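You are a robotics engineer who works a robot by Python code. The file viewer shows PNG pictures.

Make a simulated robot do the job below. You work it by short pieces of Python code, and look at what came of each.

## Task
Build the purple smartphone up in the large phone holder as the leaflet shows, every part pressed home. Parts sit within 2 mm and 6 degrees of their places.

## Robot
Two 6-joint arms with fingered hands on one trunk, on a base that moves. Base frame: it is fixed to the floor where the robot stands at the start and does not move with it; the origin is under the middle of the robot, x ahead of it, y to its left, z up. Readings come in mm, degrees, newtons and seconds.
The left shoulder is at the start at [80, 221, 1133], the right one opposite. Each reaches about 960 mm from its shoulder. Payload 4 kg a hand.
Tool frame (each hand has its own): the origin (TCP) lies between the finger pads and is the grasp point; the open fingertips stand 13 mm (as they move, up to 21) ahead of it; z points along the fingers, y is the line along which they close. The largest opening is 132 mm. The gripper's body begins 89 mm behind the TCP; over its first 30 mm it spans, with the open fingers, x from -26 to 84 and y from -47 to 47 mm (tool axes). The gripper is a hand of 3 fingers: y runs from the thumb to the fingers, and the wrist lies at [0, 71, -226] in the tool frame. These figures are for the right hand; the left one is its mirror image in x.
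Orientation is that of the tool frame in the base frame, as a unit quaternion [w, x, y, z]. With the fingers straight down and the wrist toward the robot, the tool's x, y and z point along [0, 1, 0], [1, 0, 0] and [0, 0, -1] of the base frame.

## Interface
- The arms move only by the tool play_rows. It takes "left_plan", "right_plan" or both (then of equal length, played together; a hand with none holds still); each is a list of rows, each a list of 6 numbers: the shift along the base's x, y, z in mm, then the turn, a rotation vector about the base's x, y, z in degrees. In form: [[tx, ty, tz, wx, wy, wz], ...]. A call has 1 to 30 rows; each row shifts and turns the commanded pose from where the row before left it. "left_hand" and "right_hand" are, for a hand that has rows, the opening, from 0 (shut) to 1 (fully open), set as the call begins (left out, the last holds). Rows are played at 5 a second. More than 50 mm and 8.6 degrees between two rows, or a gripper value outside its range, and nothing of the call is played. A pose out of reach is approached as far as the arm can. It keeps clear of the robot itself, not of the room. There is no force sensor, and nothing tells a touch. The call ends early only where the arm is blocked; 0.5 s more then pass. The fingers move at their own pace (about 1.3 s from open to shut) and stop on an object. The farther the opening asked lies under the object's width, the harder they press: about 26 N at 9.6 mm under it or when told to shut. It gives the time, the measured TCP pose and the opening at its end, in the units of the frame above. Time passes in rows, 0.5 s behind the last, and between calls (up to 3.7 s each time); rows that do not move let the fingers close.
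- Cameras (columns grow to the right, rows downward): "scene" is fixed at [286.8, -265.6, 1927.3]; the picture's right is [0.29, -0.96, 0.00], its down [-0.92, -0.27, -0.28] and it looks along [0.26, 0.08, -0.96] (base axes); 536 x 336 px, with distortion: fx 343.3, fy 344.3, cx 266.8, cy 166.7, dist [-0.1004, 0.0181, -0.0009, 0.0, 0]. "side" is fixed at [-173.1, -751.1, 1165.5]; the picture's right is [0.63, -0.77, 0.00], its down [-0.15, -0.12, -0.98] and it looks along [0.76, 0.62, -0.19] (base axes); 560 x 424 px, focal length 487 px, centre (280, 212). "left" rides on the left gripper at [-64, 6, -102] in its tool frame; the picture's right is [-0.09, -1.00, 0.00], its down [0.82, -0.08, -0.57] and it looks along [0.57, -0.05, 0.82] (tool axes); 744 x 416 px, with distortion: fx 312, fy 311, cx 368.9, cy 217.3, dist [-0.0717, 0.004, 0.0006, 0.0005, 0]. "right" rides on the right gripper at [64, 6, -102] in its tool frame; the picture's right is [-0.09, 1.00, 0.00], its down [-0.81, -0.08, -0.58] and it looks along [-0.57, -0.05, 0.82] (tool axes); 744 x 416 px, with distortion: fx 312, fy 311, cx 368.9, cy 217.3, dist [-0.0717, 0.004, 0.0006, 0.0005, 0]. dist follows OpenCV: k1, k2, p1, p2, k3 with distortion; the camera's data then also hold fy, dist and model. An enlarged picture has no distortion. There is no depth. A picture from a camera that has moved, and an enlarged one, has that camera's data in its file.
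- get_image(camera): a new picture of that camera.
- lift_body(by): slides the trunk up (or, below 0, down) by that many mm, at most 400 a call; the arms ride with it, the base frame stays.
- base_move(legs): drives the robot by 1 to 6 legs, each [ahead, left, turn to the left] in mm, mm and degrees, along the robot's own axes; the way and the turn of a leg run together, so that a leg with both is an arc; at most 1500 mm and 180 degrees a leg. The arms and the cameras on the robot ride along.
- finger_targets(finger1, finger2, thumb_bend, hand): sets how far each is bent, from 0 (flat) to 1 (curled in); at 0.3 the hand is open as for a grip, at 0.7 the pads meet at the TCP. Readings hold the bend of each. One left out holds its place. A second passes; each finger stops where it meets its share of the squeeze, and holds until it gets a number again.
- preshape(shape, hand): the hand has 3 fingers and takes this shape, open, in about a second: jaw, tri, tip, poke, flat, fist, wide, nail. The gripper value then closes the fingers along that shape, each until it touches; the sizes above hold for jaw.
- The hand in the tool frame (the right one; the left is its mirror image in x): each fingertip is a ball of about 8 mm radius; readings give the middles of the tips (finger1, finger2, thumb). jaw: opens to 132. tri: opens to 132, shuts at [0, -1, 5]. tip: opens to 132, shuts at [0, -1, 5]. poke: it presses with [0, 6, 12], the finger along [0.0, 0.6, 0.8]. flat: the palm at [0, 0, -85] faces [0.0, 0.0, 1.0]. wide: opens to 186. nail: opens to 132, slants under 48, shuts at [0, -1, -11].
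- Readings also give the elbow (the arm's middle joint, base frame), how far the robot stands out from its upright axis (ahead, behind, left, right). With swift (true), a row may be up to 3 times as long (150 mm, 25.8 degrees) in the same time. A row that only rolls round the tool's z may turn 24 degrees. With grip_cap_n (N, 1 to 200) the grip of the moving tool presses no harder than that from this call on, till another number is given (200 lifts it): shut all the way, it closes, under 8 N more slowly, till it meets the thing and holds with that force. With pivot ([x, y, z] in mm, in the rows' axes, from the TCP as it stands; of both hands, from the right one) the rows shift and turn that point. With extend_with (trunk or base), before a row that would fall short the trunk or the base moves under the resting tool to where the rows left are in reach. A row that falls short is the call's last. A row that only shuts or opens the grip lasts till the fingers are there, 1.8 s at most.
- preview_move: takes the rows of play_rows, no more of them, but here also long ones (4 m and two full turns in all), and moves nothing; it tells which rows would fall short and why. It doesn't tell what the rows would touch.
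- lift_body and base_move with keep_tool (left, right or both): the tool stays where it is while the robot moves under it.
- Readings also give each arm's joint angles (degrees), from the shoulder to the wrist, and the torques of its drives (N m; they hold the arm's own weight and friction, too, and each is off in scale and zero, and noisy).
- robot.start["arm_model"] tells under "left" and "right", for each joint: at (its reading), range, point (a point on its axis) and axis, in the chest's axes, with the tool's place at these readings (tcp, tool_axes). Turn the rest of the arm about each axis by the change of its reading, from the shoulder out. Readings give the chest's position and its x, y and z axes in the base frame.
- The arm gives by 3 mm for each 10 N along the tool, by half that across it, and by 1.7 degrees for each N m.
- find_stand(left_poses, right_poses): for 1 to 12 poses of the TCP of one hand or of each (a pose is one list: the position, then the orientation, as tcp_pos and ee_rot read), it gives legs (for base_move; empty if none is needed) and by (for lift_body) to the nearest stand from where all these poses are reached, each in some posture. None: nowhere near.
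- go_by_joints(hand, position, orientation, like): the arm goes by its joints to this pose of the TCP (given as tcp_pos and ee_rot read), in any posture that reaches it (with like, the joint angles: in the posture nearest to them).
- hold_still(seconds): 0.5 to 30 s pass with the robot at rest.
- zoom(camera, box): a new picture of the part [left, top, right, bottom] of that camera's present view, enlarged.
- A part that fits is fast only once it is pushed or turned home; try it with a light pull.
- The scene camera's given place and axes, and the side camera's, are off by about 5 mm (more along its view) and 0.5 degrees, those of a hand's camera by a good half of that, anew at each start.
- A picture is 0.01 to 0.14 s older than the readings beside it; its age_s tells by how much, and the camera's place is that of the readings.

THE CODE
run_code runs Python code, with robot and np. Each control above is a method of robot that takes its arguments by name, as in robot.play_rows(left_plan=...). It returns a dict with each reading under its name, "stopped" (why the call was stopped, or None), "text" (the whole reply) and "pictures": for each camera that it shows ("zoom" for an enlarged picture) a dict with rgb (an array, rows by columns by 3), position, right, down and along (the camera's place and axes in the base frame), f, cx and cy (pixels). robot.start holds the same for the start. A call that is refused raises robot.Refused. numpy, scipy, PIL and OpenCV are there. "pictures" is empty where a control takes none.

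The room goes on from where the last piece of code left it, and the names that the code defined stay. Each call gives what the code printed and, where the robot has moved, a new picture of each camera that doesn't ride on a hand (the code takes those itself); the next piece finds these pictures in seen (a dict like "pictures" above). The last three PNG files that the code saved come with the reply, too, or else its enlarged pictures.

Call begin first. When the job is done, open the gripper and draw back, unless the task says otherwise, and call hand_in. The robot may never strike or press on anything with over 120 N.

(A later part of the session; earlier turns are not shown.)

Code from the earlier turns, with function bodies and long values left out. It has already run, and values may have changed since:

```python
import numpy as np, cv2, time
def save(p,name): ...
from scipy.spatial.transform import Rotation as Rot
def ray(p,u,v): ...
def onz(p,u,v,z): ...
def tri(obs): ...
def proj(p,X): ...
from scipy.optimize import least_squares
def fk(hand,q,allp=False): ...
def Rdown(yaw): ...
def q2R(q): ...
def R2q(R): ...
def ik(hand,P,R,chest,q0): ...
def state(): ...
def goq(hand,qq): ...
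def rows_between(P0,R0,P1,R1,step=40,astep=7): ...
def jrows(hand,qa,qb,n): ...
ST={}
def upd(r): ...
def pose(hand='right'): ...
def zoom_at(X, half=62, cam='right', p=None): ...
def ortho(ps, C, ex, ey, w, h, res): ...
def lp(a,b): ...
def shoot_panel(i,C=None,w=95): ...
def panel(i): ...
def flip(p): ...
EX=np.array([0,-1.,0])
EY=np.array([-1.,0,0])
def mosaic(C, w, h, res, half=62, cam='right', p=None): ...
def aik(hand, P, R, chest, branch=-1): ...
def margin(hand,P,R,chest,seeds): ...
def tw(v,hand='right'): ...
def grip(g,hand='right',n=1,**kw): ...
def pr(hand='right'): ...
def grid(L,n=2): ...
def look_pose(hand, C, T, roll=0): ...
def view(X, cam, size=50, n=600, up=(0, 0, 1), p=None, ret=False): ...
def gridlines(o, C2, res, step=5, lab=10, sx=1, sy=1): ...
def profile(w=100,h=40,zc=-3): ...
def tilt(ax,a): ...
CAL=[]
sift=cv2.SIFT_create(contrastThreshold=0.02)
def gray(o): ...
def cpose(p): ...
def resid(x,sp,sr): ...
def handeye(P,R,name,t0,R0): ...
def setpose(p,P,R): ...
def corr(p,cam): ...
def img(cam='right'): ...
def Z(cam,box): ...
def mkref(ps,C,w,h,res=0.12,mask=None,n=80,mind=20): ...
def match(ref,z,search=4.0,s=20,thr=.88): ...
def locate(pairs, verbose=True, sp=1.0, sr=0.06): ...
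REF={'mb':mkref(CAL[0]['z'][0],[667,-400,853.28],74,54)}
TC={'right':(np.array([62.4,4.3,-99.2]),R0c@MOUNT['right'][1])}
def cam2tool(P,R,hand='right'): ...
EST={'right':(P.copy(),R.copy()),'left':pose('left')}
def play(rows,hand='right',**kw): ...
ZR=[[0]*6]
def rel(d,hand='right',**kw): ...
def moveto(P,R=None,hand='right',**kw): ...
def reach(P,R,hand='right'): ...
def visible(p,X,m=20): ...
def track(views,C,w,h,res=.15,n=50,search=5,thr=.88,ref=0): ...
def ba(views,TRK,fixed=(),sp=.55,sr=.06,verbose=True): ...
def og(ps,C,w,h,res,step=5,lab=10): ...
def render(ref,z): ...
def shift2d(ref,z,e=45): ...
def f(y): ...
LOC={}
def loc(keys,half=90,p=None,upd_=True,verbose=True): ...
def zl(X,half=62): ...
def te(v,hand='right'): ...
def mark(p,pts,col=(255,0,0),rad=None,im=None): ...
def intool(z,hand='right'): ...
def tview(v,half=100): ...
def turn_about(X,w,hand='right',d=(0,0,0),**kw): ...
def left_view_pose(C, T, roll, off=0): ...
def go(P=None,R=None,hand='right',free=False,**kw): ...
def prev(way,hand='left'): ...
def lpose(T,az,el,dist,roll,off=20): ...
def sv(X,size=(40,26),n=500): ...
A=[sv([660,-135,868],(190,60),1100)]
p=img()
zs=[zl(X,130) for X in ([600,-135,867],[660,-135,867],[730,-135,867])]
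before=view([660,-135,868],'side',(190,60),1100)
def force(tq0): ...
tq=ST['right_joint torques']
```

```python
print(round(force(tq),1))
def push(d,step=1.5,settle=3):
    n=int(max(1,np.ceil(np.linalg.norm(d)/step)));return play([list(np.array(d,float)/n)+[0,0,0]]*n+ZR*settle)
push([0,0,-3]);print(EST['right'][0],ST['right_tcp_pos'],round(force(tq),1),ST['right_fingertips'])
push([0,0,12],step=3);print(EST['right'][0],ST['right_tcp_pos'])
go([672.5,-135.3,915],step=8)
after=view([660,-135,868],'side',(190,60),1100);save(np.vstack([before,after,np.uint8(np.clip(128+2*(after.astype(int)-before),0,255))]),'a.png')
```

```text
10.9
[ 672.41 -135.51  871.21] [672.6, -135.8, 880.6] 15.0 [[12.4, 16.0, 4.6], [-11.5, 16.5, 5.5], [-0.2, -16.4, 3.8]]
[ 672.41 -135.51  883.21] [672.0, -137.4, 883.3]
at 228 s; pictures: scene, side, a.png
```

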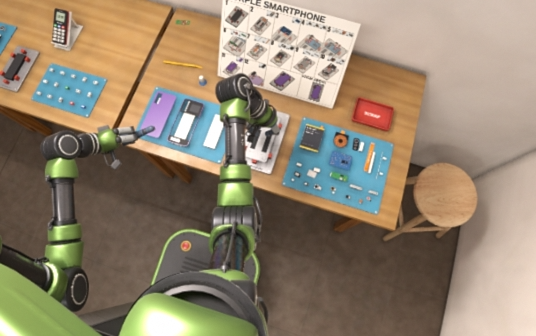

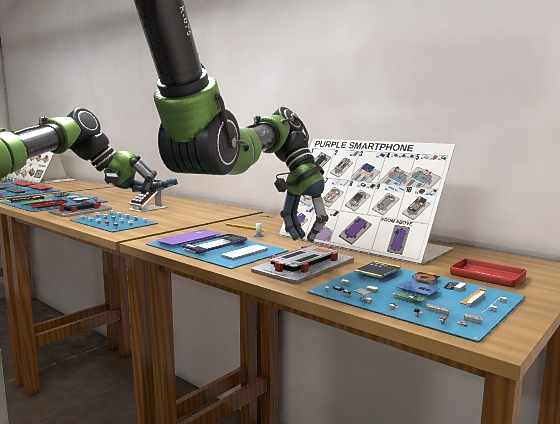

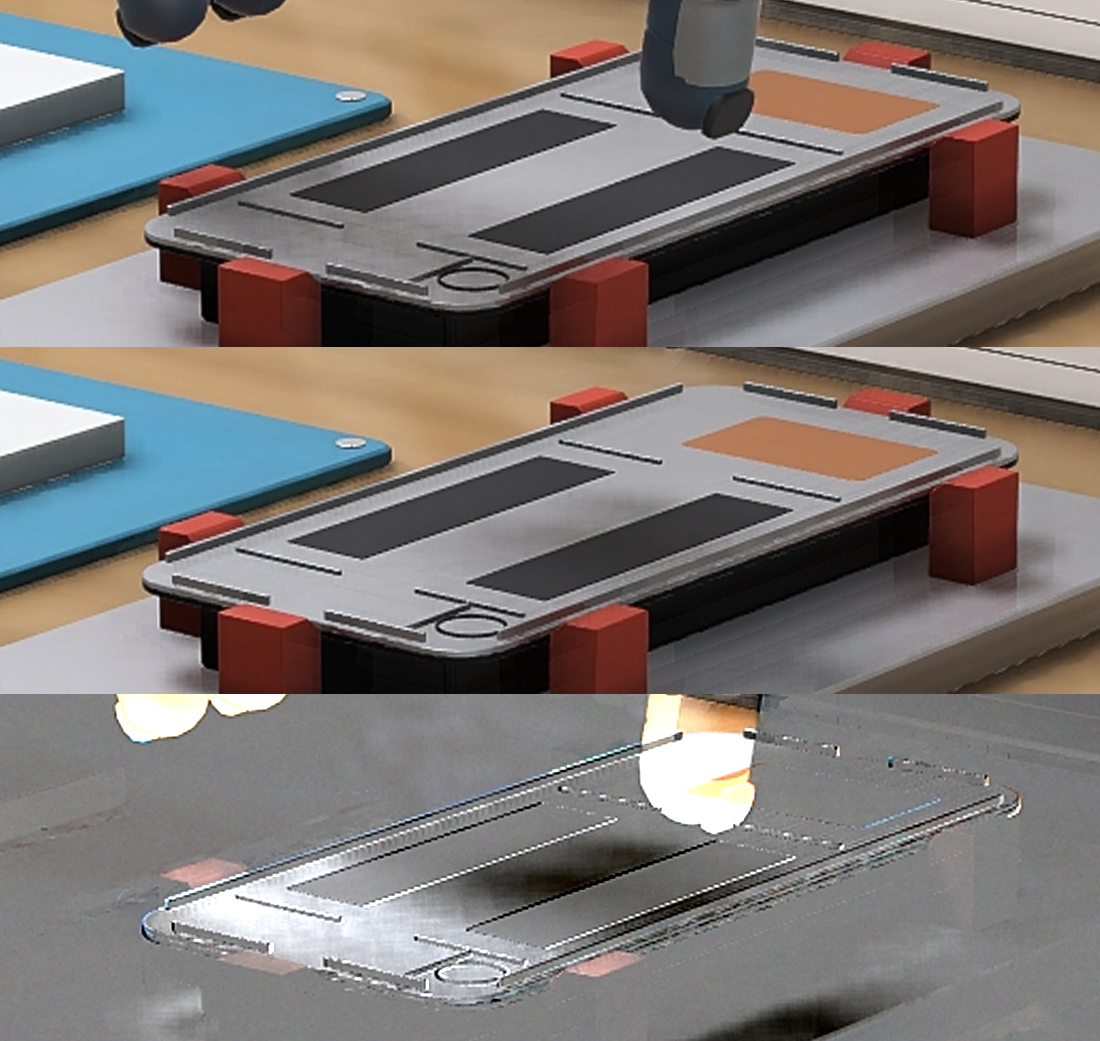

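```python
grip(.68);go([672.5,-135.2,870],step=8);grip(0.51,grip_cap_n=4,n=1);grip(.51,n=3);pr();tq=ST['right_joint torques']
b2=view([660,-135,868],'side',(190,60),1100)
push([0,0,3],step=1);print(EST['right'][0],ST['right_tcp_pos'],round(force(tq),1));pr()
a2=view([660,-135,868],'side',(190,60),1100);save(np.vstack([a2,np.uint8(np.clip(128+2*(a2.astype(int)-b2),0,255))]),'a.png')
push([0,0,-3],step=1);grip(.68,n=2);go([672.5,-135.3,900],step=8)
```

```text
[671.2, -135.1, 869.9] 72.1 jaw [0.49, 0.48, 0.48] [[11.6, 43.1, 5.0], [-12.2, 43.4, 5.4], [0.1, -44.6, 4.3]]
[ 672.14 -135.11  873.03] [670.9, -135.7, 871.1] -3.1
[670.9, -135.7, 871.1] 72.2 jaw [0.48, 0.48, 0.49] [[12.4, 44.3, 4.2], [-12.2, 43.4, 5.4], [0.1, -44.6, 4.3]]
at 239 s; pictures: scene, side, a.png
```

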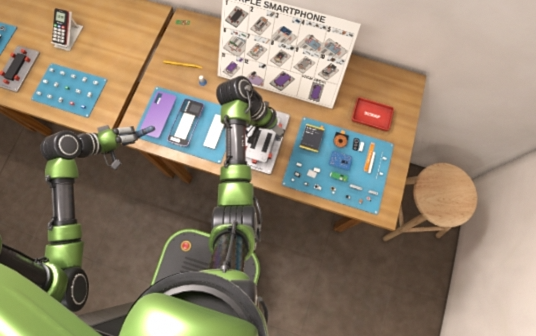

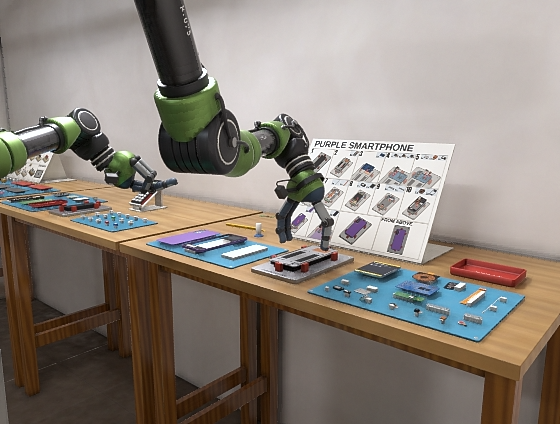

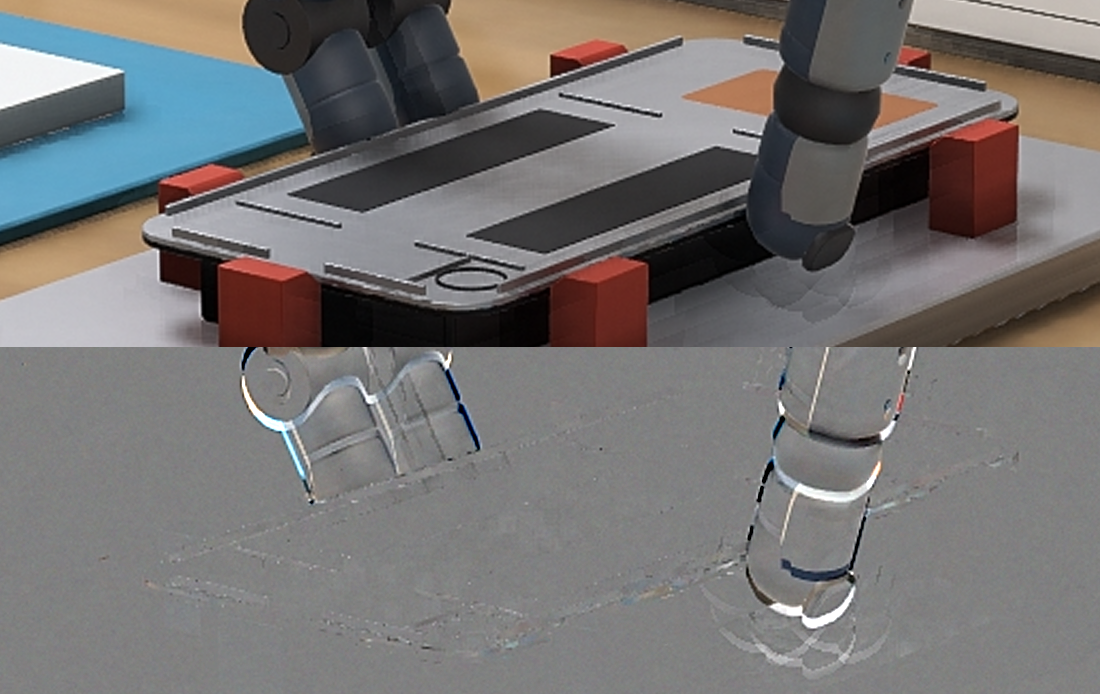

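```python
grip(1.0);go([622,-135,900],Rdown(88.5));loc(['text'],half=110)
VA=[zl(X,110) for X in ([600,-135,866],[635,-135,866],[675,-135,866],[730,-135,866])]
REF['chas']=mkref(VA,[655,-135,866.2],62,110,res=.15,n=30)
go([730,-135,915],tilt('y',15)@Rdown(88.5));p=img();VB=[zoom_at(X,half=100,p=p) for X in ([690,-135,866],[735,-135,866])]
go([670,-170,905],Rdown(105));p=img();VC=[zoom_at(X,half=110,p=p) for X in ([625,-135,866],[675,-135,866],[730,-135,866])]
Tt=[(X0,[(0,*(lambda d:(d[0]/d[2],d[1]/d[2]))((X-cpose(LOC['z'][0])[0])@cpose(LOC['z'][0])[1]))]) for X0,X in match(REF['text'],LOC['z'][0],1)]
Vs,L3,g3,gd3=ba([VA,VB,VC],{'text':Tt,'chas':track([VA,VB,VC],[712,-135,866.2],62,66,n=20,thr=.85)+track([VA,VB,VC],[625,-135,866.2],62,30,n=8,thr=.85)},fixed=('text',))
print(np.c_[L3,gd3][g3=='chas'])
```

```text
loc n 29 [ 1.57  0.92 -0.89  0.02 -0.01 -0.03] res 0.006
tool [ 621.5  -135.7   899.19] [ 0.11  0.29 -1.26] est-vis [0.08 0.28 0.6 ]
res 0.004089226943756909
[[ 0.   -0.01 -0.    0.    0.   -0.  ]
 [ 0.    0.   -0.    0.   -0.   -0.  ]
 [ 0.    0.    0.    0.   -0.    0.  ]]
[[ 693.55 -108.53  866.2     1.  ]
 [ 693.1  -124.43  866.2     1.  ]
 [ 692.49 -147.68  866.2     1.  ]]
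at 244 s; pictures: scene, side, 617_zoom.png, 618_zoom.png, 619_zoom.png
```

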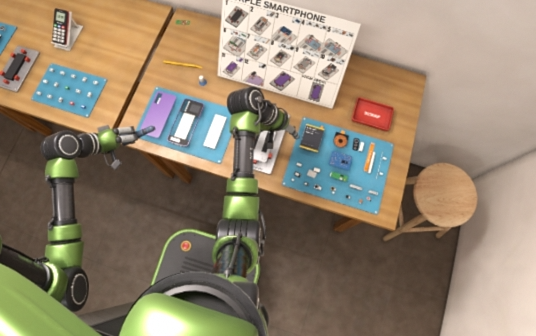

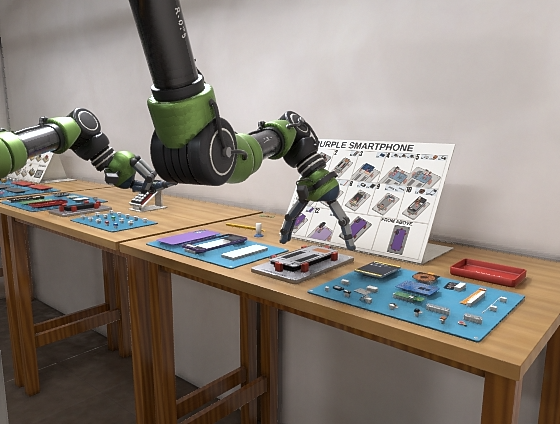

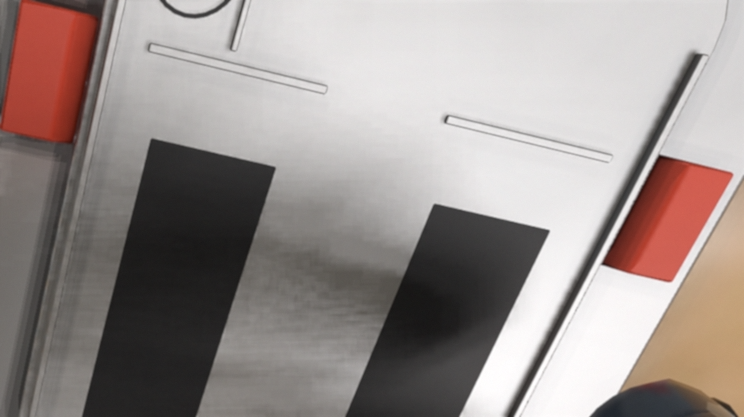

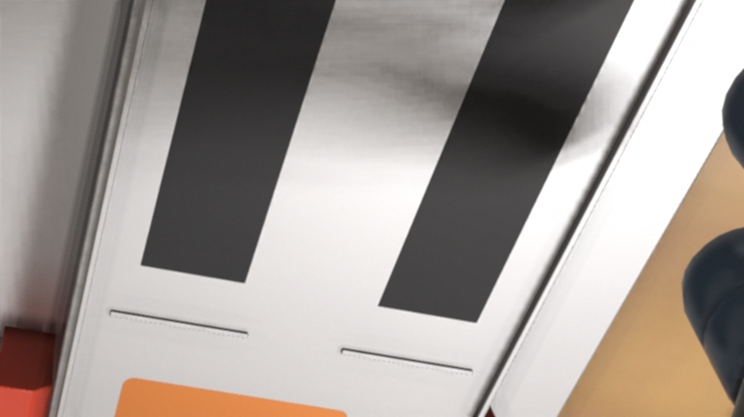

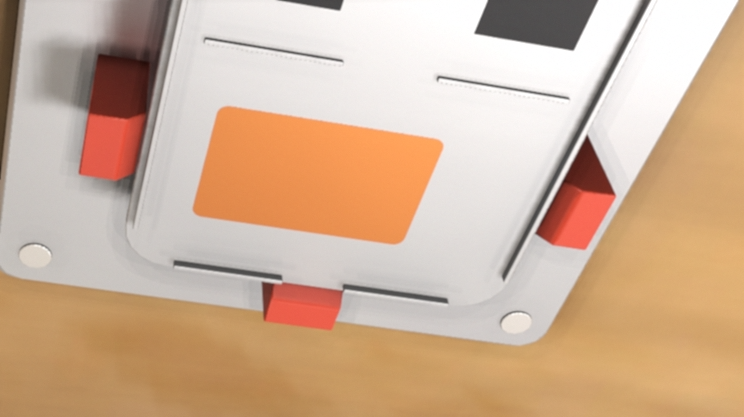

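```python
from scipy.ndimage import map_coordinates, gaussian_filter
def Rz(a): return Rot.from_euler('z',a,degrees=True).as_matrix()
def rect_pts(cx,cy,lx,ly,z=0,inset=.8,ds=1.0,sides='fnlr'):
    # edge samples (point, outward normal); f=far(+x) n=near l=left(+y) r=right
    out=[]
    for s,n,half,ln in (('f',[1,0,0],lx/2,ly),('n',[-1,0,0],lx/2,ly),('l',[0,1,0],ly/2,lx),('r',[0,-1,0],ly/2,lx)):
        if s not in sides: continue
        n=np.array(n,float);t=np.array([-n[1],n[0],0]);L=ln/2-inset
        for a in np.linspace(-L,L,max(3,int(2*L/ds)+1)): out.append(np.r_[np.array([cx,cy,z])+n*half+t*a,n])
    return np.array(out)
def circ_pts(cx,cy,r,z=0,n=24):
    t=np.linspace(0,2*np.pi,n,endpoint=False);return np.c_[cx+r*np.cos(t),cy+r*np.sin(t),z+0*t,np.cos(t),np.sin(t),0*t]
def edges(zs,X,N,rng,ds=.04,sign=0,ming=6):
    # for each point the offset along N of the strongest colour step, from the best zoom
    off=np.full(len(X),np.nan);best=np.full(len(X),-1e9);which=np.zeros(len(X),int);s=np.arange(-rng-.2,rng+.2+1e-6,ds)
    for k,z in enumerate(zs):
        H,Wd=z['rgb'].shape[:2];uv=proj(z,(X[:,None]+N[:,None]*s[None,:,None]).reshape(-1,3)).reshape(len(X),len(s),2)
        m=np.minimum(np.minimum(uv[...,0],Wd-1-uv[...,0]),np.minimum(uv[...,1],H-1-uv[...,1])).min(1)
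        I=cv2.remap(z['rgb'].astype(np.float32),uv[...,0].astype(np.float32),uv[...,1].astype(np.float32),cv2.INTER_LINEAR)
        D=gaussian_filter(I,(0,2.,0),order=(0,1,0))/ds*.2;g=np.linalg.norm(D,axis=2)
        if sign: g=g*(np.sign(D.sum(2))==sign)
        g[:,:5]=0;g[:,-5:]=0;j=g.argmax(1);i=np.arange(len(X));jj=np.clip(j,1,len(s)-2);a,b,c=g[i,jj-1],g[i,jj],g[i,jj+1]
        o=s[jj]+ds*.5*(a-c)/np.minimum(a-2*b+c,-1e-6);ok=(m>0)&(m>best)&(b>ming)&(a>0)&(c>0)
        off[ok]=o[ok];best[ok]=m[ok];which[ok]=k
    return off,which
def fit(zs,model,x0,prior,rngs=(2,.8,.4),sign=0,show=False):
    # model(x)->(n,6) world edge samples; prior: sd per parameter
    if isinstance(zs,dict): zs=[zs]
    x0=np.array(x0,float);x=x0.copy();prior=np.array(prior,float)
    for rng in rngs:
        M=model(x);off,wh=edges(zs,M[:,:3],M[:,3:],rng,sign=sign);ok=np.isfinite(off)
        E=M[ok,:3]+M[ok,3:]*off[ok,None];O=np.array([zs[k]['position'] for k in wh[ok]])
        up=np.cross(M[ok,3:],[0,0,1.]);up[np.linalg.norm(up,axis=1)<.1]=[0,1,0]
        n=np.cross(E-O,up);n/=np.linalg.norm(n,axis=1)[:,None]
        f=lambda y:np.r_[((model(y)[ok,:3]-E)*n).sum(1)/(rng/6),(y-x0)/prior]
        s=least_squares(f,x,loss='cauchy',x_scale=prior.clip(.01,1));x=s.x
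    r=np.abs(s.fun[:ok.sum()])*rng/6
    return x,(int((r<.12).sum()),len(M),round(float(np.median(r)),3))
def place(M,x,y,z,yaw,pitch=0,roll=0):
    R=Rz(yaw)@Rot.from_rotvec([roll,pitch,0],degrees=True).as_matrix();return np.c_[M[:,:3]@R.T+[x,y,z],M[:,3:]@R.T]
def fitrect(zs,cx,cy,z,lx,ly,yaw,inset=1.,ds=1.,**kw):
    n0=rect_pts(0,0,lx,ly,0,inset,ds)
    def model(x):
        M=n0.copy();M[:,0]*=x[3]/lx;M[:,1]*=x[4]/ly;return place(M,x[0],x[1],z,x[2])
    return fit(zs,model,[cx,cy,yaw,lx,ly],[3,3,5,3,3],**kw)
ZF=866.2
for nm,a in dict(sl=(658.5,-115.5,70,17),sr=(657.5,-154.5,70,17),cu=(727.5,-143.3,26,40)).items():
    print(nm,fitrect(VA,a[0],a[1],ZF,a[2],a[3],-1.5,inset=2))
print('mb',fitrect(CAL[0]['z'][0],666.5,-400.5,853.28,50,70,-1.5,inset=8))
save(og(CAL[0]['z'][0],[667,-400,853.28],80,60,.07),'a.png')
```

```text
sl (array([ 658.72, -115.5 ,   -1.6 ,   70.07,   16.96]), (162, 162, 0.009))
sr (array([ 657.63, -154.69,   -1.56,   70.08,   16.95]), (162, 162, 0.008))
cu (array([ 728.  , -143.03,   -1.65,   25.83,   40.01]), (120, 120, 0.018))
mb (array([ 667.5 , -401.68,   -1.65,   49.57,   69.63]), (134, 180, 0.033))
at 244 s; pictures: a.png
```

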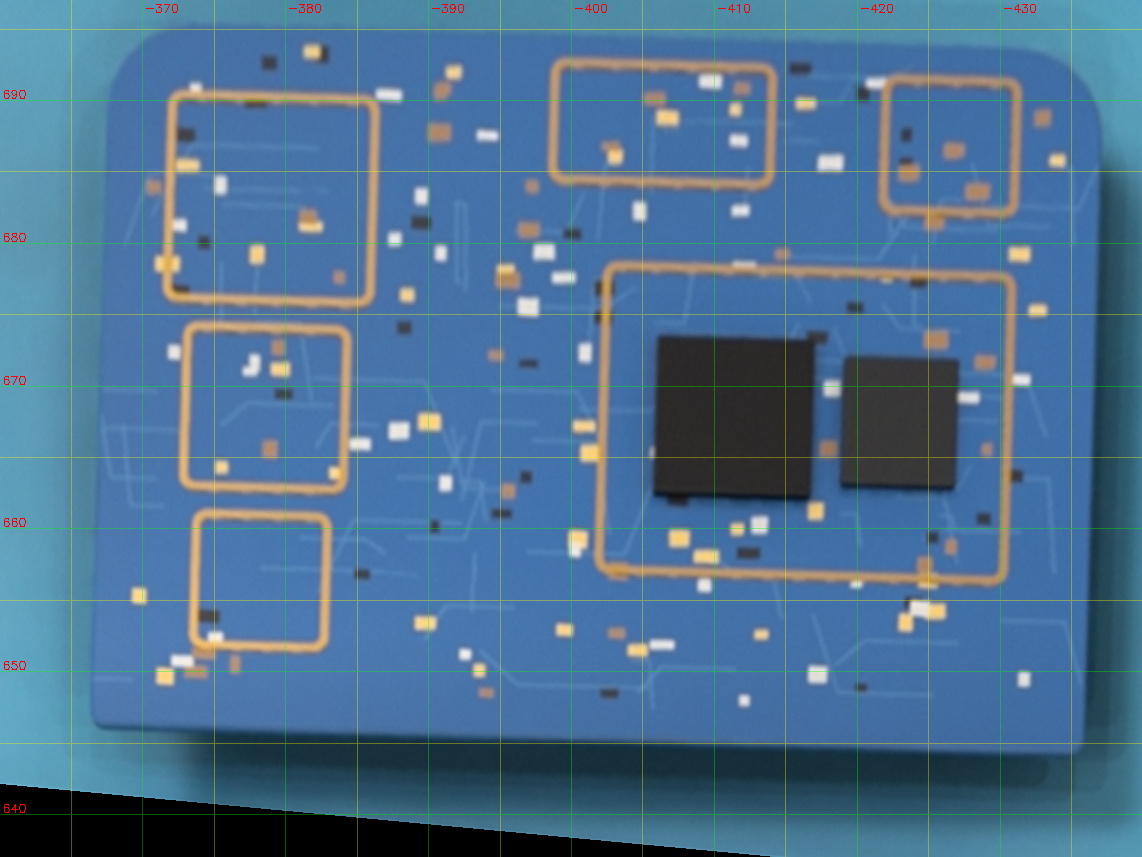

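```python
PH0=np.array([672.8,-135.5,ZF]);PHA=-1.6
def pf(u,v,h=0): return PH0+Rz(PHA)@np.array([u,v,h],float)
def fp(X): return Rz(-PHA)@(np.array(X,float)-PH0)
def pg(ps,u,v,h,w,hh,res,step=5,lab=10):
    return gridlines(ortho(ps,pf(u,v,h),Rz(PHA)@EX,Rz(PHA)@EY,w,hh,res),(v,u),res,step,lab,-1,-1)
CHM=np.vstack([rect_pts(-14.63,19.6,70.07,16.95,0,1.5,2),rect_pts(-14.63,-19.6,70.07,16.95,0,1.5,2),rect_pts(55.39,-5.98,25.85,40,0,2.5,2)])
print(fp([658.72,-115.5,ZF]),fp([657.63,-154.69,ZF]),fp([728,-143.03,ZF]))
def loc_edges(zs,M,verbose=True,rngs=(3,1,.4)):
    # camera pose from world edge model M
    P0,R0=cpose(zs[0])
    def model(x):
        Q=Rot.from_rotvec(x[3:],degrees=True).as_matrix().T;return np.c_[(M[:,:3]-P0-x[:3])@Q.T+P0,M[:,3:]@Q.T]
    x,info=fit(zs,model,np.zeros(6),[1.5,1.5,1.5,.06,.06,.06],rngs)
    if verbose: print('loc_edges',x,info)
    return P0+x[:3],Rot.from_rotvec(x[3:],degrees=True).as_matrix()@R0
CHW=place(CHM,*PH0,PHA)
VB=[setpose(z,*c) for c in [loc_edges(VB,CHW)] for z in VB];VC=[setpose(z,*c) for c in [loc_edges(VC,CHW)] for z in VC]
save(pg(VB,55,0,0,84,64,.075),'a.png');save(pg(VA,-68,0,0,84,34,.075),'b.png')
```

```text
[-14.63  19.6    0.  ] [-14.63 -19.61   0.  ] [55.39 -5.99  0.  ]
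loc_edges [ 4.87  0.76 -0.35 -0.03  0.84 -0.05] (122, 222, 0.022)
loc_edges [ 2.52  1.99 -0.1   0.21  0.02  0.11] (222, 222, 0.02)
at 244 s; pictures: a.png, b.png
```

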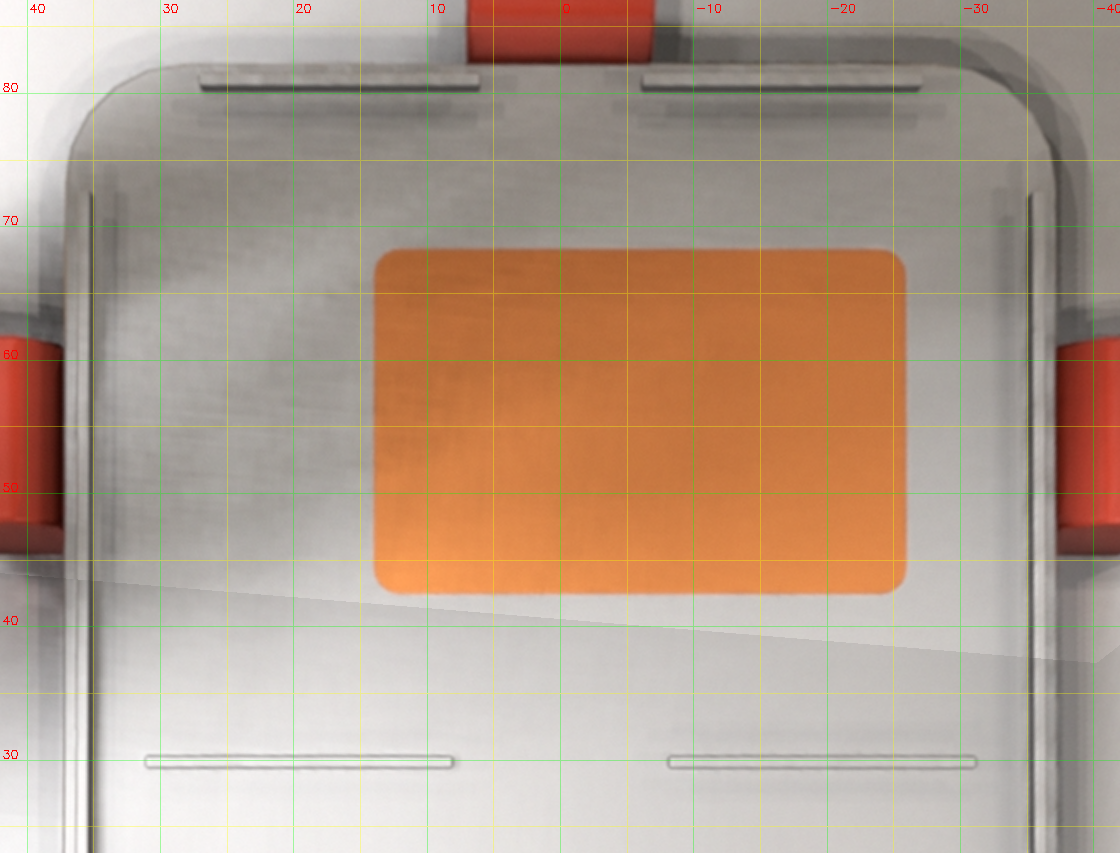

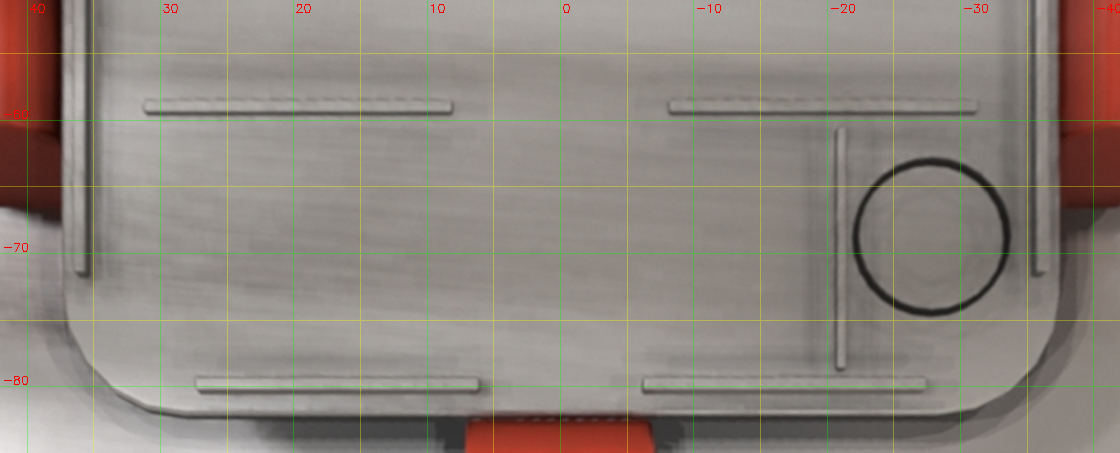

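```python
go([670,-300,905],Rdown(88.4),right_hand=.65);go([669.9,-401.7,885]);loc(['mb'],half=140)
go([669.9,-401.7,862],Rdown(88.4),step=8);loc(['mb'],half=150);tq=ST['right_joint torques']
go([669.9,-401.7,858.8],Rdown(88.4),step=2);loc(['mb'],half=150);print(force(tq));pr()
save(sv([668,-405,853],(130,50),1100),'a.png')
```

```text
loc n 74 [-0.45  1.03  0.78  0.06  0.01  0.01] res 0.011
tool [ 668.53 -402.62  886.45] [-0.03  0.05 -1.7 ] est-vis [ 1.34  0.95 -1.21]
loc n 73 [ 1.65  0.08 -1.16 -0.01 -0.01 -0.06] res 0.01
tool [ 670.52 -401.38  862.11] [-0.13  0.14 -1.38] est-vis [-0.62 -0.32 -0.11]
loc n 73 [ 0.06 -0.03  0.16  0.02 -0.03 -0.1 ] res 0.01
tool [ 669.42 -402.25  858.8 ] [ 0.12 -0.22 -1.74] est-vis [ 0.48  0.55 -0.  ]
0.9363028806137906
[671.2, -400.9, 858.7] 86.4 jaw [0.44, 0.44, 0.43] [[11.3, 51.3, 4.9], [-12.0, 50.2, 4.7], [0.3, -51.6, 5.2]]
at 250 s; pictures: scene, side, a.png
```

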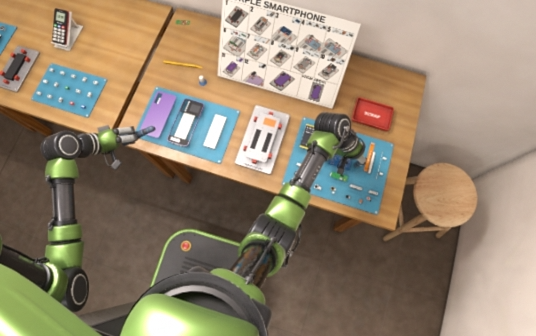

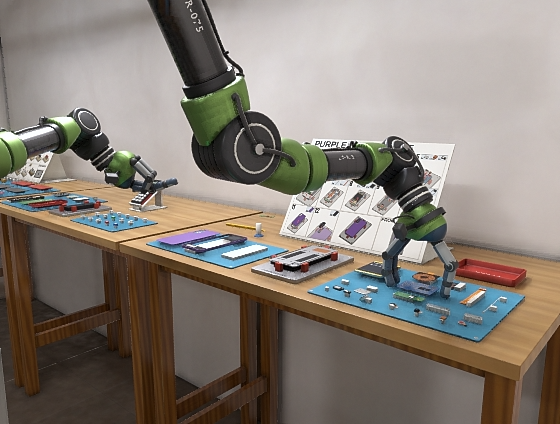

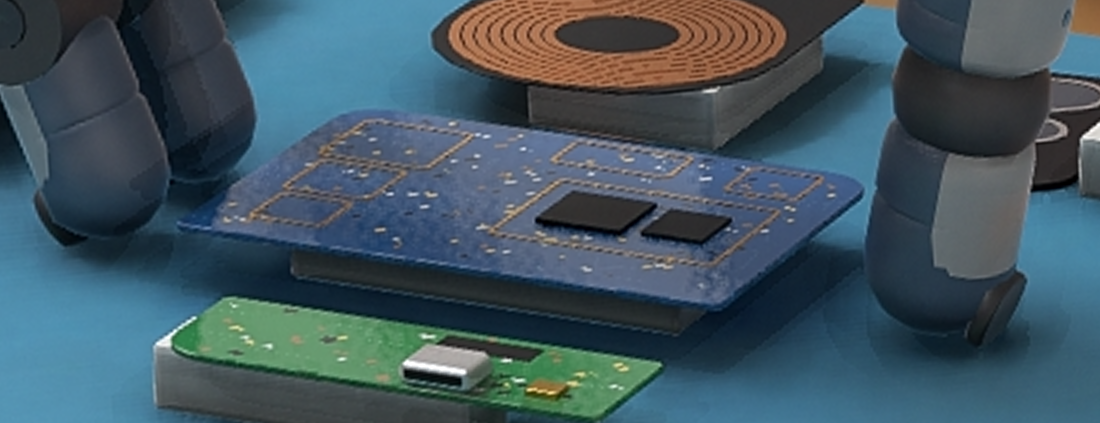

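```python
go([669.9,-401.7,857.9],tilt('x',.7)@Rdown(88.4),step=2);loc(['mb'],half=150,upd_=False);print(force(tq))
grip(0.47,grip_cap_n=3,n=1);grip(.47,n=3);pr()
def inhand(key,half=150,X=None):
    # pose (R,t) that maps the reference's world coordinates into the tool frame
    p=img();cam=LOC['held_cam'];z=setpose(zoom_at(REF[key]['C'] if X is None else X,half=half,p=setpose(p,*cam)),*cam)
    P,R=locate([(REF[key],z)],True,sp=3,sr=3);Pt,Rt=cam2tool(P,R);LOC['held_cam']=(P,R);LOC['held_z']=setpose(z,P,R)
    print('tool in part frame',Pt,Rot.from_matrix(Rt@Rdown(90).T).as_rotvec(degrees=True));return Pt,Rt
LOC['held_cam']=LOC['cam'];inhand('mb')
rel([0,0,4],step=2);pr();inhand('mb')
rel([0,0,8],step=4);pr();G=inhand('mb')
save(sv([668,-405,860],(130,50),1100),'a.png')
```

```text
loc n 72 [ 0.28  0.02  0.32  0.03 -0.03 -0.08] res 0.009
tool [ 670.02 -401.28  858.22] [ 0.73  0.03 -1.69] est-vis [-0.12 -0.42 -0.32]
0.7016752745679936
[670.7, -401.1, 858.8] 66.6 jaw [0.5, 0.5, 0.5] [[12.2, 41.3, 4.4], [-11.3, 41.8, 4.7], [-0.7, -43.5, 3.3]]
loc n 73 [ 0.02  0.61  0.7  -0.25 -0.02 -0.35] res 0.011
tool in part frame [ 670.04 -401.48  858.96] [ 0.48  0.   -2.03]
[670.1, -400.4, 861.3] 66.1 jaw [0.5, 0.5, 0.5] [[12.2, 41.3, 4.4], [-11.3, 41.8, 4.7], [-0.4, -42.5, 3.5]]
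loc n 73 [ 0.26  1.02  0.61 -0.63  0.15 -0.05] res 0.01
tool in part frame [ 670.04 -401.59  859.48] [-0.15  0.14 -2.08]
[670.7, -400.9, 868.5] 66.1 jaw [0.5, 0.5, 0.5] [[12.2, 41.3, 4.4], [-11.3, 41.8, 4.7], [-0.4, -42.5, 3.5]]
loc n 72 [-0.   -0.02  0.01  0.    0.    0.  ] res 0.01
tool in part frame [ 670.03 -401.6   859.49] [-0.15  0.15 -2.07]
at 256 s; pictures: scene, side, a.png
```

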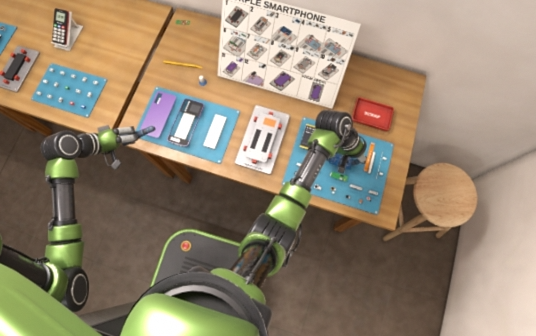

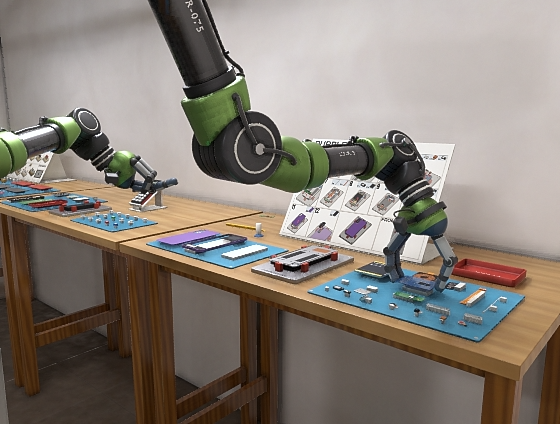

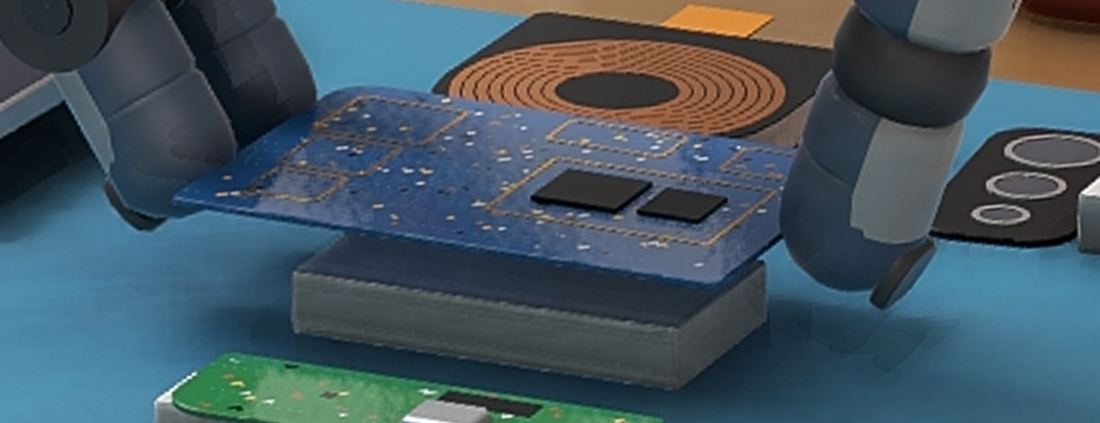

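```python
def target(G,A,a0,B,a1=None):
    Q=Rz((PHA if a1 is None else a1)-a0);return np.array(B)+Q@(G[0]-np.array(A,float)),Q@G[1]
def locE(M,Xs,half=130,verbose=True,shift=(1.5,1.2,-.5)):
    p=img();P0,R0=cpose(p);t,Rt=TC['right'];Pe=EST['right'][0]+(R0@Rt.T)@t
    if np.linalg.norm(Pe-P0)>5: Pe=P0+shift
    zs=[setpose(zoom_at(X,half=half,p=p),Pe,R0) for X in Xs]
    P,R=loc_edges(zs,M,verbose,rngs=(2,.8,.4));LOC.update(cam=(P,R),p=p,z=[setpose(z,P,R) for z in zs]);T=cam2tool(P,R);LOC['tool']=T
    EST['right']=T;return T
def err(T,Tt):
    return Tt[0]-T[0],Rot.from_matrix(Tt[1]@T[1].T).as_rotvec(degrees=True)
STRIPTOP=place(np.array([m for m in CHM if -3<m[0]<21]),*PH0,PHA)
Tt=target(G,[669.9,-401.7,853.28],-1.6,pf(55.2,0,1.0));print(Tt[0])
rel([0,0,22],step=8);go(Tt[0]+[0,0,20],Tt[1],step=20);pr()
for h in (12,8):
    T=locE(STRIPTOP,[pf(10,0)],half=150);print('err',*err(T,Tt))
    go(Tt[0]+[0,0,h],Tt[1],step=3)
T=locE(STRIPTOP,[pf(10,0)],half=150);print('err',*err(T,Tt));G=inhand('mb');pr()
save(sv(pf(55,0,3),(130,50),1100),'a.png');save(flip(img()),'b.png')
```

```text
[ 728.11 -136.94  873.41]
[729.1, -136.8, 892.0] 62.3 jaw [0.51, 0.51, 0.51] [[11.0, 38.6, 5.5], [-12.4, 38.8, 4.8], [0.0, -39.7, 3.2]]
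loc_edges [ 2.06  1.02 -1.6   0.02 -0.   -0.02] (58, 58, 0.007)
err [ -2.36  -1.07 -17.98] [ 0.3  -0.04  0.1 ]
loc_edges [-0.55  0.59  0.18  0.    0.   -0.04] (58, 58, 0.007)
err [  0.55  -0.54 -12.17] [-0.25 -0.25  0.01]
loc_edges [ 0.47 -0.17  1.85 -0.   -0.   -0.01] (58, 58, 0.007)
err [-0.47  0.18 -9.85] [0.45 0.29 0.06]
locate failed 0
tool in part frame [ 670.03 -401.6   859.49] [-0.15  0.15 -2.07]
[728.3, -137.1, 883.5] 63.1 jaw [0.51, 0.51, 0.51] [[11.0, 38.6, 5.5], [-12.4, 38.8, 4.8], [0.3, -40.5, 4.1]]
at 263 s; pictures: scene, side, a.png, b.png
```

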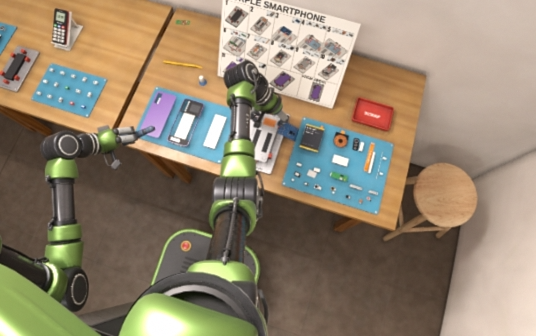

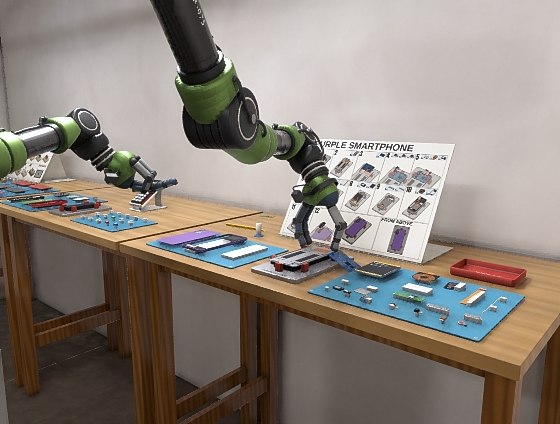

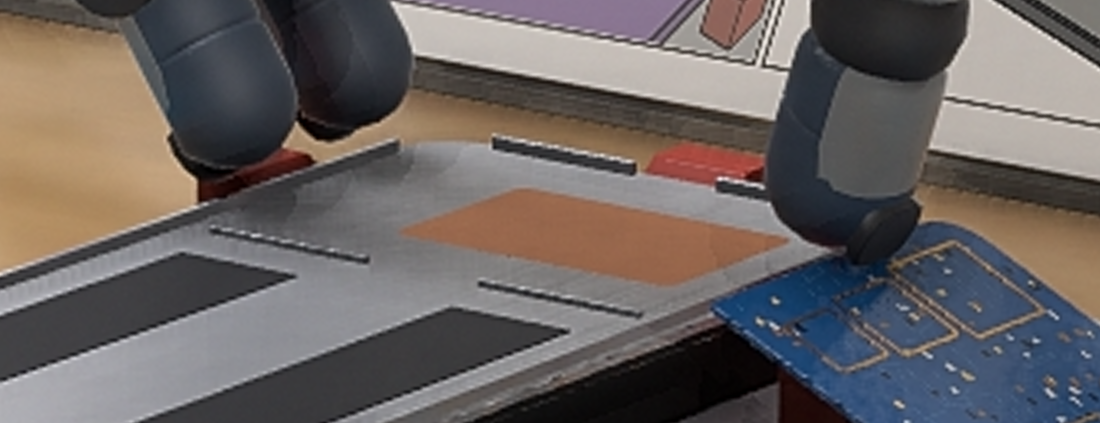

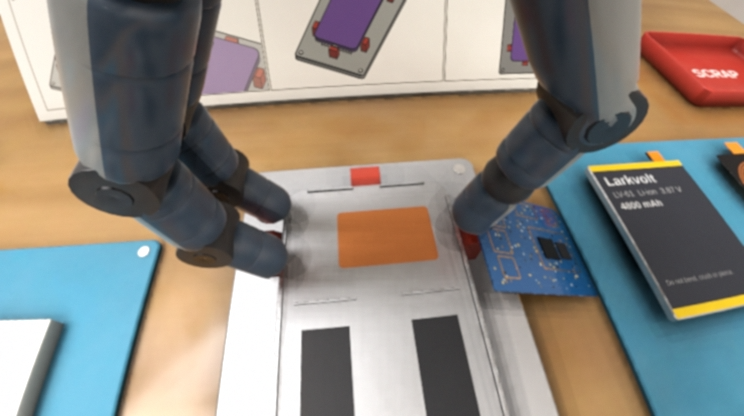

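```python
rel([0,0,25],step=6);grip(.9);go([700,-200,915],Rdown(88.4))
p=img();z=zoom_at([720,-205,855],half=130,p=p);save(flip(z),'a.png');save(sv([720,-205,855],(130,60),1100),'b.png')
```

```text
at 267 s; pictures: scene, side, a.png, b.png
```

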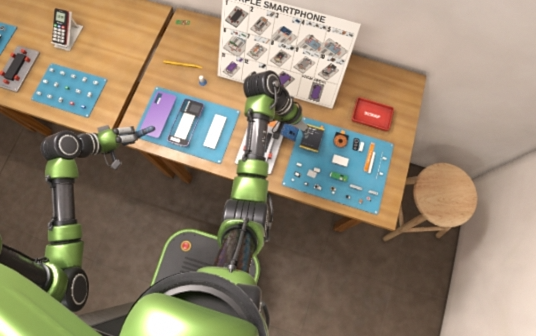

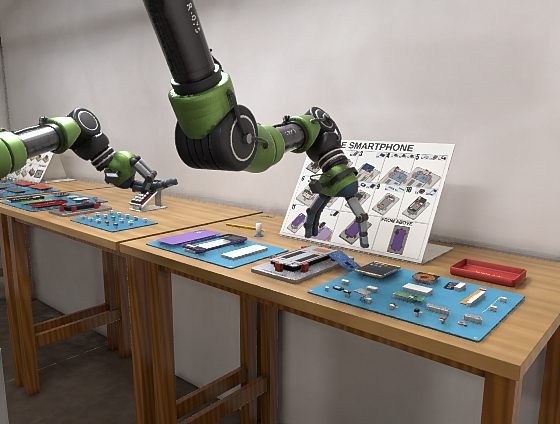

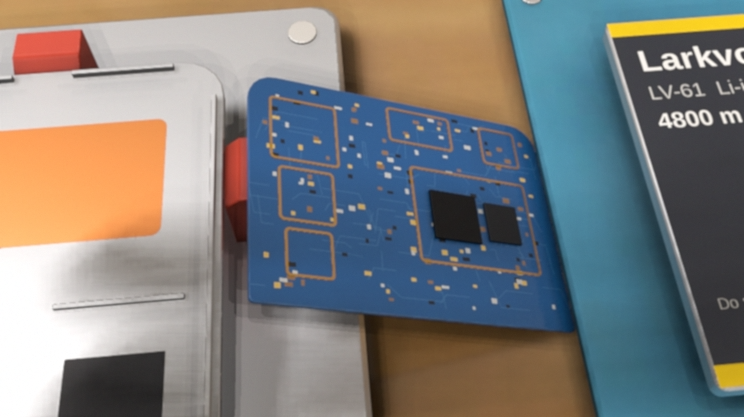

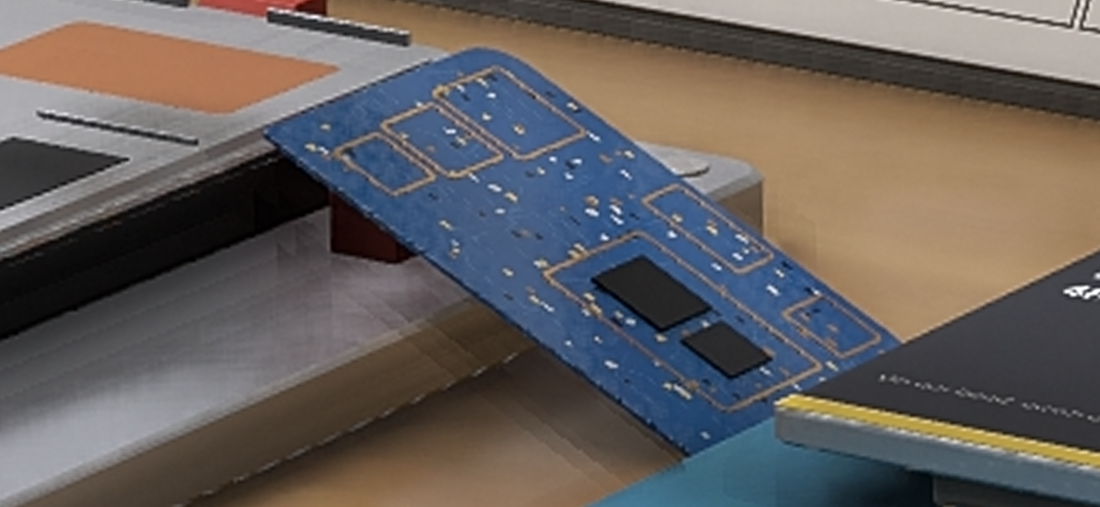

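```python
def part_pose(key,z):
    # rigid map (Q,t): reference world coordinates -> present world coordinates
    ref=REF[key];ny,nx=ref['G'].shape;k0,d0=sift.detectAndCompute(ref['G'],None);best=None
    G=gray(z['rgb']);k1,d1=sift.detectAndCompute(G,None)
    m=[a for a,b in cv2.BFMatcher().knnMatch(d0,d1,k=2) if a.distance<.8*b.distance]
    X=np.array([ref['C']+EX*(k0[a.queryIdx].pt[0]-nx/2)*ref['res']+EY*(k0[a.queryIdx].pt[1]-ny/2)*ref['res'] for a in m]);uv=np.array([k1[a.trainIdx].pt for a in m])
    K=np.array([[z['f'],0,z['cx']],[0,z['f'],z['cy']],[0,0,1]]);Hm,inl=cv2.findHomography(X[:,:2],uv,cv2.RANSAC,3);inl=inl.ravel()>0
    ok,rv,tv=cv2.solvePnP(X[inl]-ref['C'],uv[inl],K,None,flags=cv2.SOLVEPNP_IPPE);Rr=cv2.Rodrigues(rv)[0].T;Pr=ref['C']-Rr@tv.ravel()
    Pr,Rr=locate([(ref,setpose(z,Pr,Rr))],True,sp=3,sr=3);P,R=cpose(z);Q=R@Rr.T;return Q,P-Q@Pr
T=locE(CHW[CHW[:,0]>655],[pf(15,0),pf(55,0)],half=110)
z=zl([720,-208,856],130);Q,t=part_pose('mb',z);MBC=np.array([669.9,-401.7,852.78]);Cb=Q@MBC+t;print(Cb,Rot.from_matrix(Q).as_rotvec(degrees=True),Q[:,2])
for yaw in (178.4,-1.6):
    R=Q@Rdown(yaw);P=Cb-R@[0,0,4.6];print(yaw,P,reach(P,R),reach(P-R[:,2]*30,R))
print(reach(pf(55,0,18),Rdown(178.4)),reach(pf(55,0,40),Rdown(178.4)))
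```

```text
loc_edges [ 0.83 -0.98 -1.3   0.3   0.15  0.16] (135, 146, 0.016)
loc n 73 [ 0.16  0.24  0.08 -0.03  0.04 -0.03] res 0.018
[ 721.88 -210.59  853.89] [26.29 -0.6   0.08] [-0.01 -0.44  0.9 ]
178.4 [ 721.84 -212.63  858.01] (np.float64(-41.826523816953895), array([   6.15,   11.93,    0.  ,   78.37,   16.74,  -51.14, -172.  ])) (np.float64(-42.49045878610059), array([   7.97,   12.01,    0.  ,   82.73,   17.41,  -56.04, -172.  ]))
-1.6 [ 721.84 -212.63  858.01] (np.float64(-7.9535616664936475), array([   8.88,   50.  ,    0.  ,   12.1 ,   15.28, -104.82,  -18.46])) (np.float64(-0.14759724733326962), array([  10.17,   49.22,    0.  ,   17.85,   14.8 , -111.63,  -18.51]))
(np.float64(6.375193952397751), array([ -10.35,   14.42,    0.  ,   80.61,   -9.24,  -56.15, -165.62])) (np.float64(5.698891326163107), array([ -10.35,   14.46,    0.  ,   84.22,   -8.88,  -59.76, -166.3 ]))
at 267 s; pictures: 675_zoom.png, 676_zoom.png, 677_zoom.png
```

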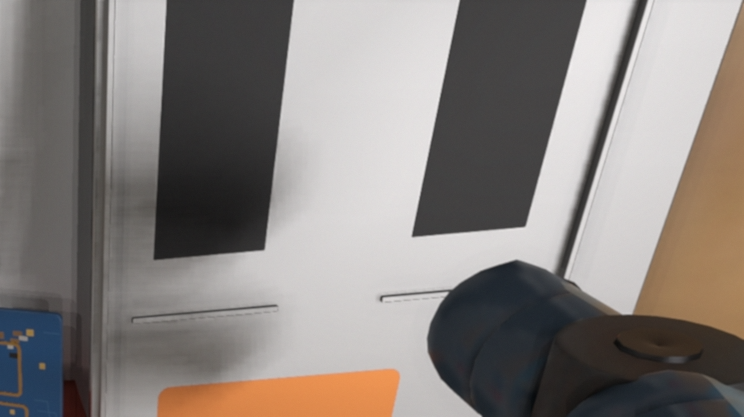

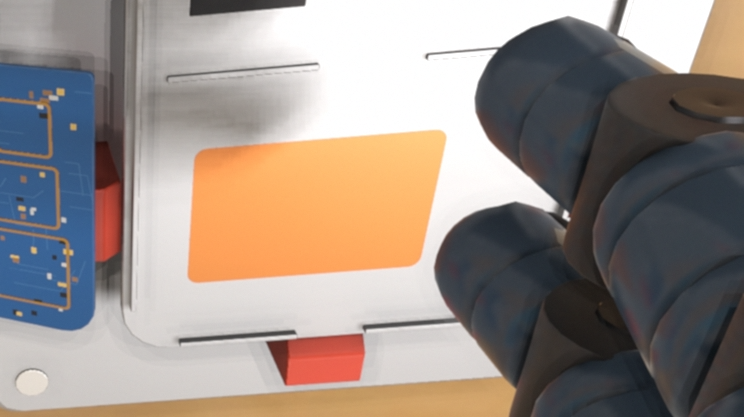

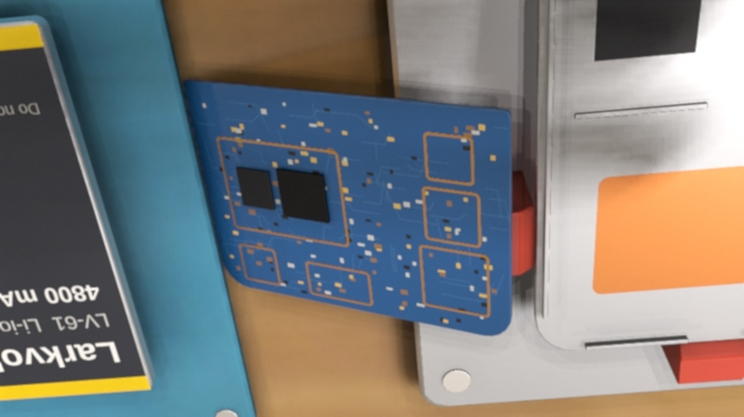

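```python
def fit(zs,model,x0,prior,rngs=(2,.8,.4),sign=0):
    if isinstance(zs,dict): zs=[zs]
    x0=np.array(x0,float);x=x0.copy();prior=np.array(prior,float)
    for rng in rngs:
        M=model(x);off,wh=edges(zs,M[:,:3],M[:,3:],rng,sign=sign);ok=np.isfinite(off)
        if ok.sum()<4: return x,(0,len(M),9)
        E=M[ok,:3]+M[ok,3:]*off[ok,None];O=np.array([zs[k]['position'] for k in wh[ok]])
        up=np.cross(M[ok,3:],[0,0,1.]);up[np.linalg.norm(up,axis=1)<.1]=[0,1,0]
        n=np.cross(E-O,up);n/=np.linalg.norm(n,axis=1)[:,None];rs=lambda y:((model(y)[ok,:3]-E)*n).sum(1)
        sd=.05*np.sqrt(max(1,ok.sum()/12))
        for c in (rng,rng/2,rng/4,rng/6,rng/6):
            w=1/np.sqrt(1+(rs(x)/c)**2)**(1 if c>=rng/2 else 2)/sd
            x=least_squares(lambda y:np.r_[rs(y)*w,(y-x0)/prior],x,x_scale=prior.clip(.01,1),max_nfev=6).x
    r=np.abs(rs(x));return x,(int((r<.12).sum()),len(M),round(float(np.median(r)),3))
S0=robot.start['pictures']['scene'];print('stool',onz(S0,385,238,0),onz(S0,440,235,0),onz(S0,445,194,500),'leg',onz(S0,338,228,0))
p=img();print(cam2tool(*cpose(p))[0],ST['right_tcp_pos'])
T=locE(CHW[CHW[:,0]>655],[pf(15,0),pf(55,0)],half=110);print(T[0])
z=zl([720,-208,856],130);Q,t=part_pose('mb',z);Cb=Q@MBC+t;print(Cb,Rot.from_matrix(Q).as_rotvec(degrees=True))
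R=Q@Rdown(178.4);P=Cb-R@[0,0,4.6]
tests=[(P,R),(pf(55,0,18),Rdown(178.4)),(pf(-70,0,18),Rdown(178.4)),([600,-480,858],Rdown(178.4)),([600,-545,858],Rdown(178.4)),([560,-310,858],Rdown(178.4)),(pf(55,0,18),Rdown(120)),(pf(55,0,18),Rdown(90))]
for by in (-150,-220,-300,-380):
    for h in (1400,1470): print(by,h,[int(margin('right',P_,R_,[112,by,h],[[-20,20,0,80,-20,-60,-150]])[1]) for P_,R_ in tests])
save(sv([720,-225,848],(60,30),900),'a.png')
```

```text
stool [ 608.33 -860.48    0.  ] [  711.26 -1166.8      0.  ] [ 782.04 -926.26  500.  ] leg [ 589.   -591.37    0.  ]
[ 697.65 -202.68  914.26] [699.4, -200.9, 913.4]
loc_edges [-0.4   0.06  0.6   0.01 -0.    0.04] (120, 146, 0.028)
[ 700.02 -200.45  913.63]
loc n 73 [ 0.15  0.38  0.04 -0.07  0.03 -0.05] res 0.018
[ 721.62 -210.81  854.59] [26.01 -0.76 -0.01]
-150 1400 [7, 22, 27, -59, -84, 6, 19, 6]
-150 1470 [2, 26, 32, -53, -77, 8, 25, 2]
-220 1400 [16, 29, 34, -30, -57, 18, 21, 0]
-220 1470 [13, 35, 40, -26, -51, 22, -1, -18]
-300 1400 [27, 32, 37, 1, -24, 29, -7, -27]
-300 1470 [27, 13, 47, 2, -20, 34, -28, -47]
-380 1400 [38, 0, 40, 14, 3, 37, -42, -60]
-380 1470 [28, -23, 26, 17, 5, 43, -63, -80]
at 267 s; pictures: a.png
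```

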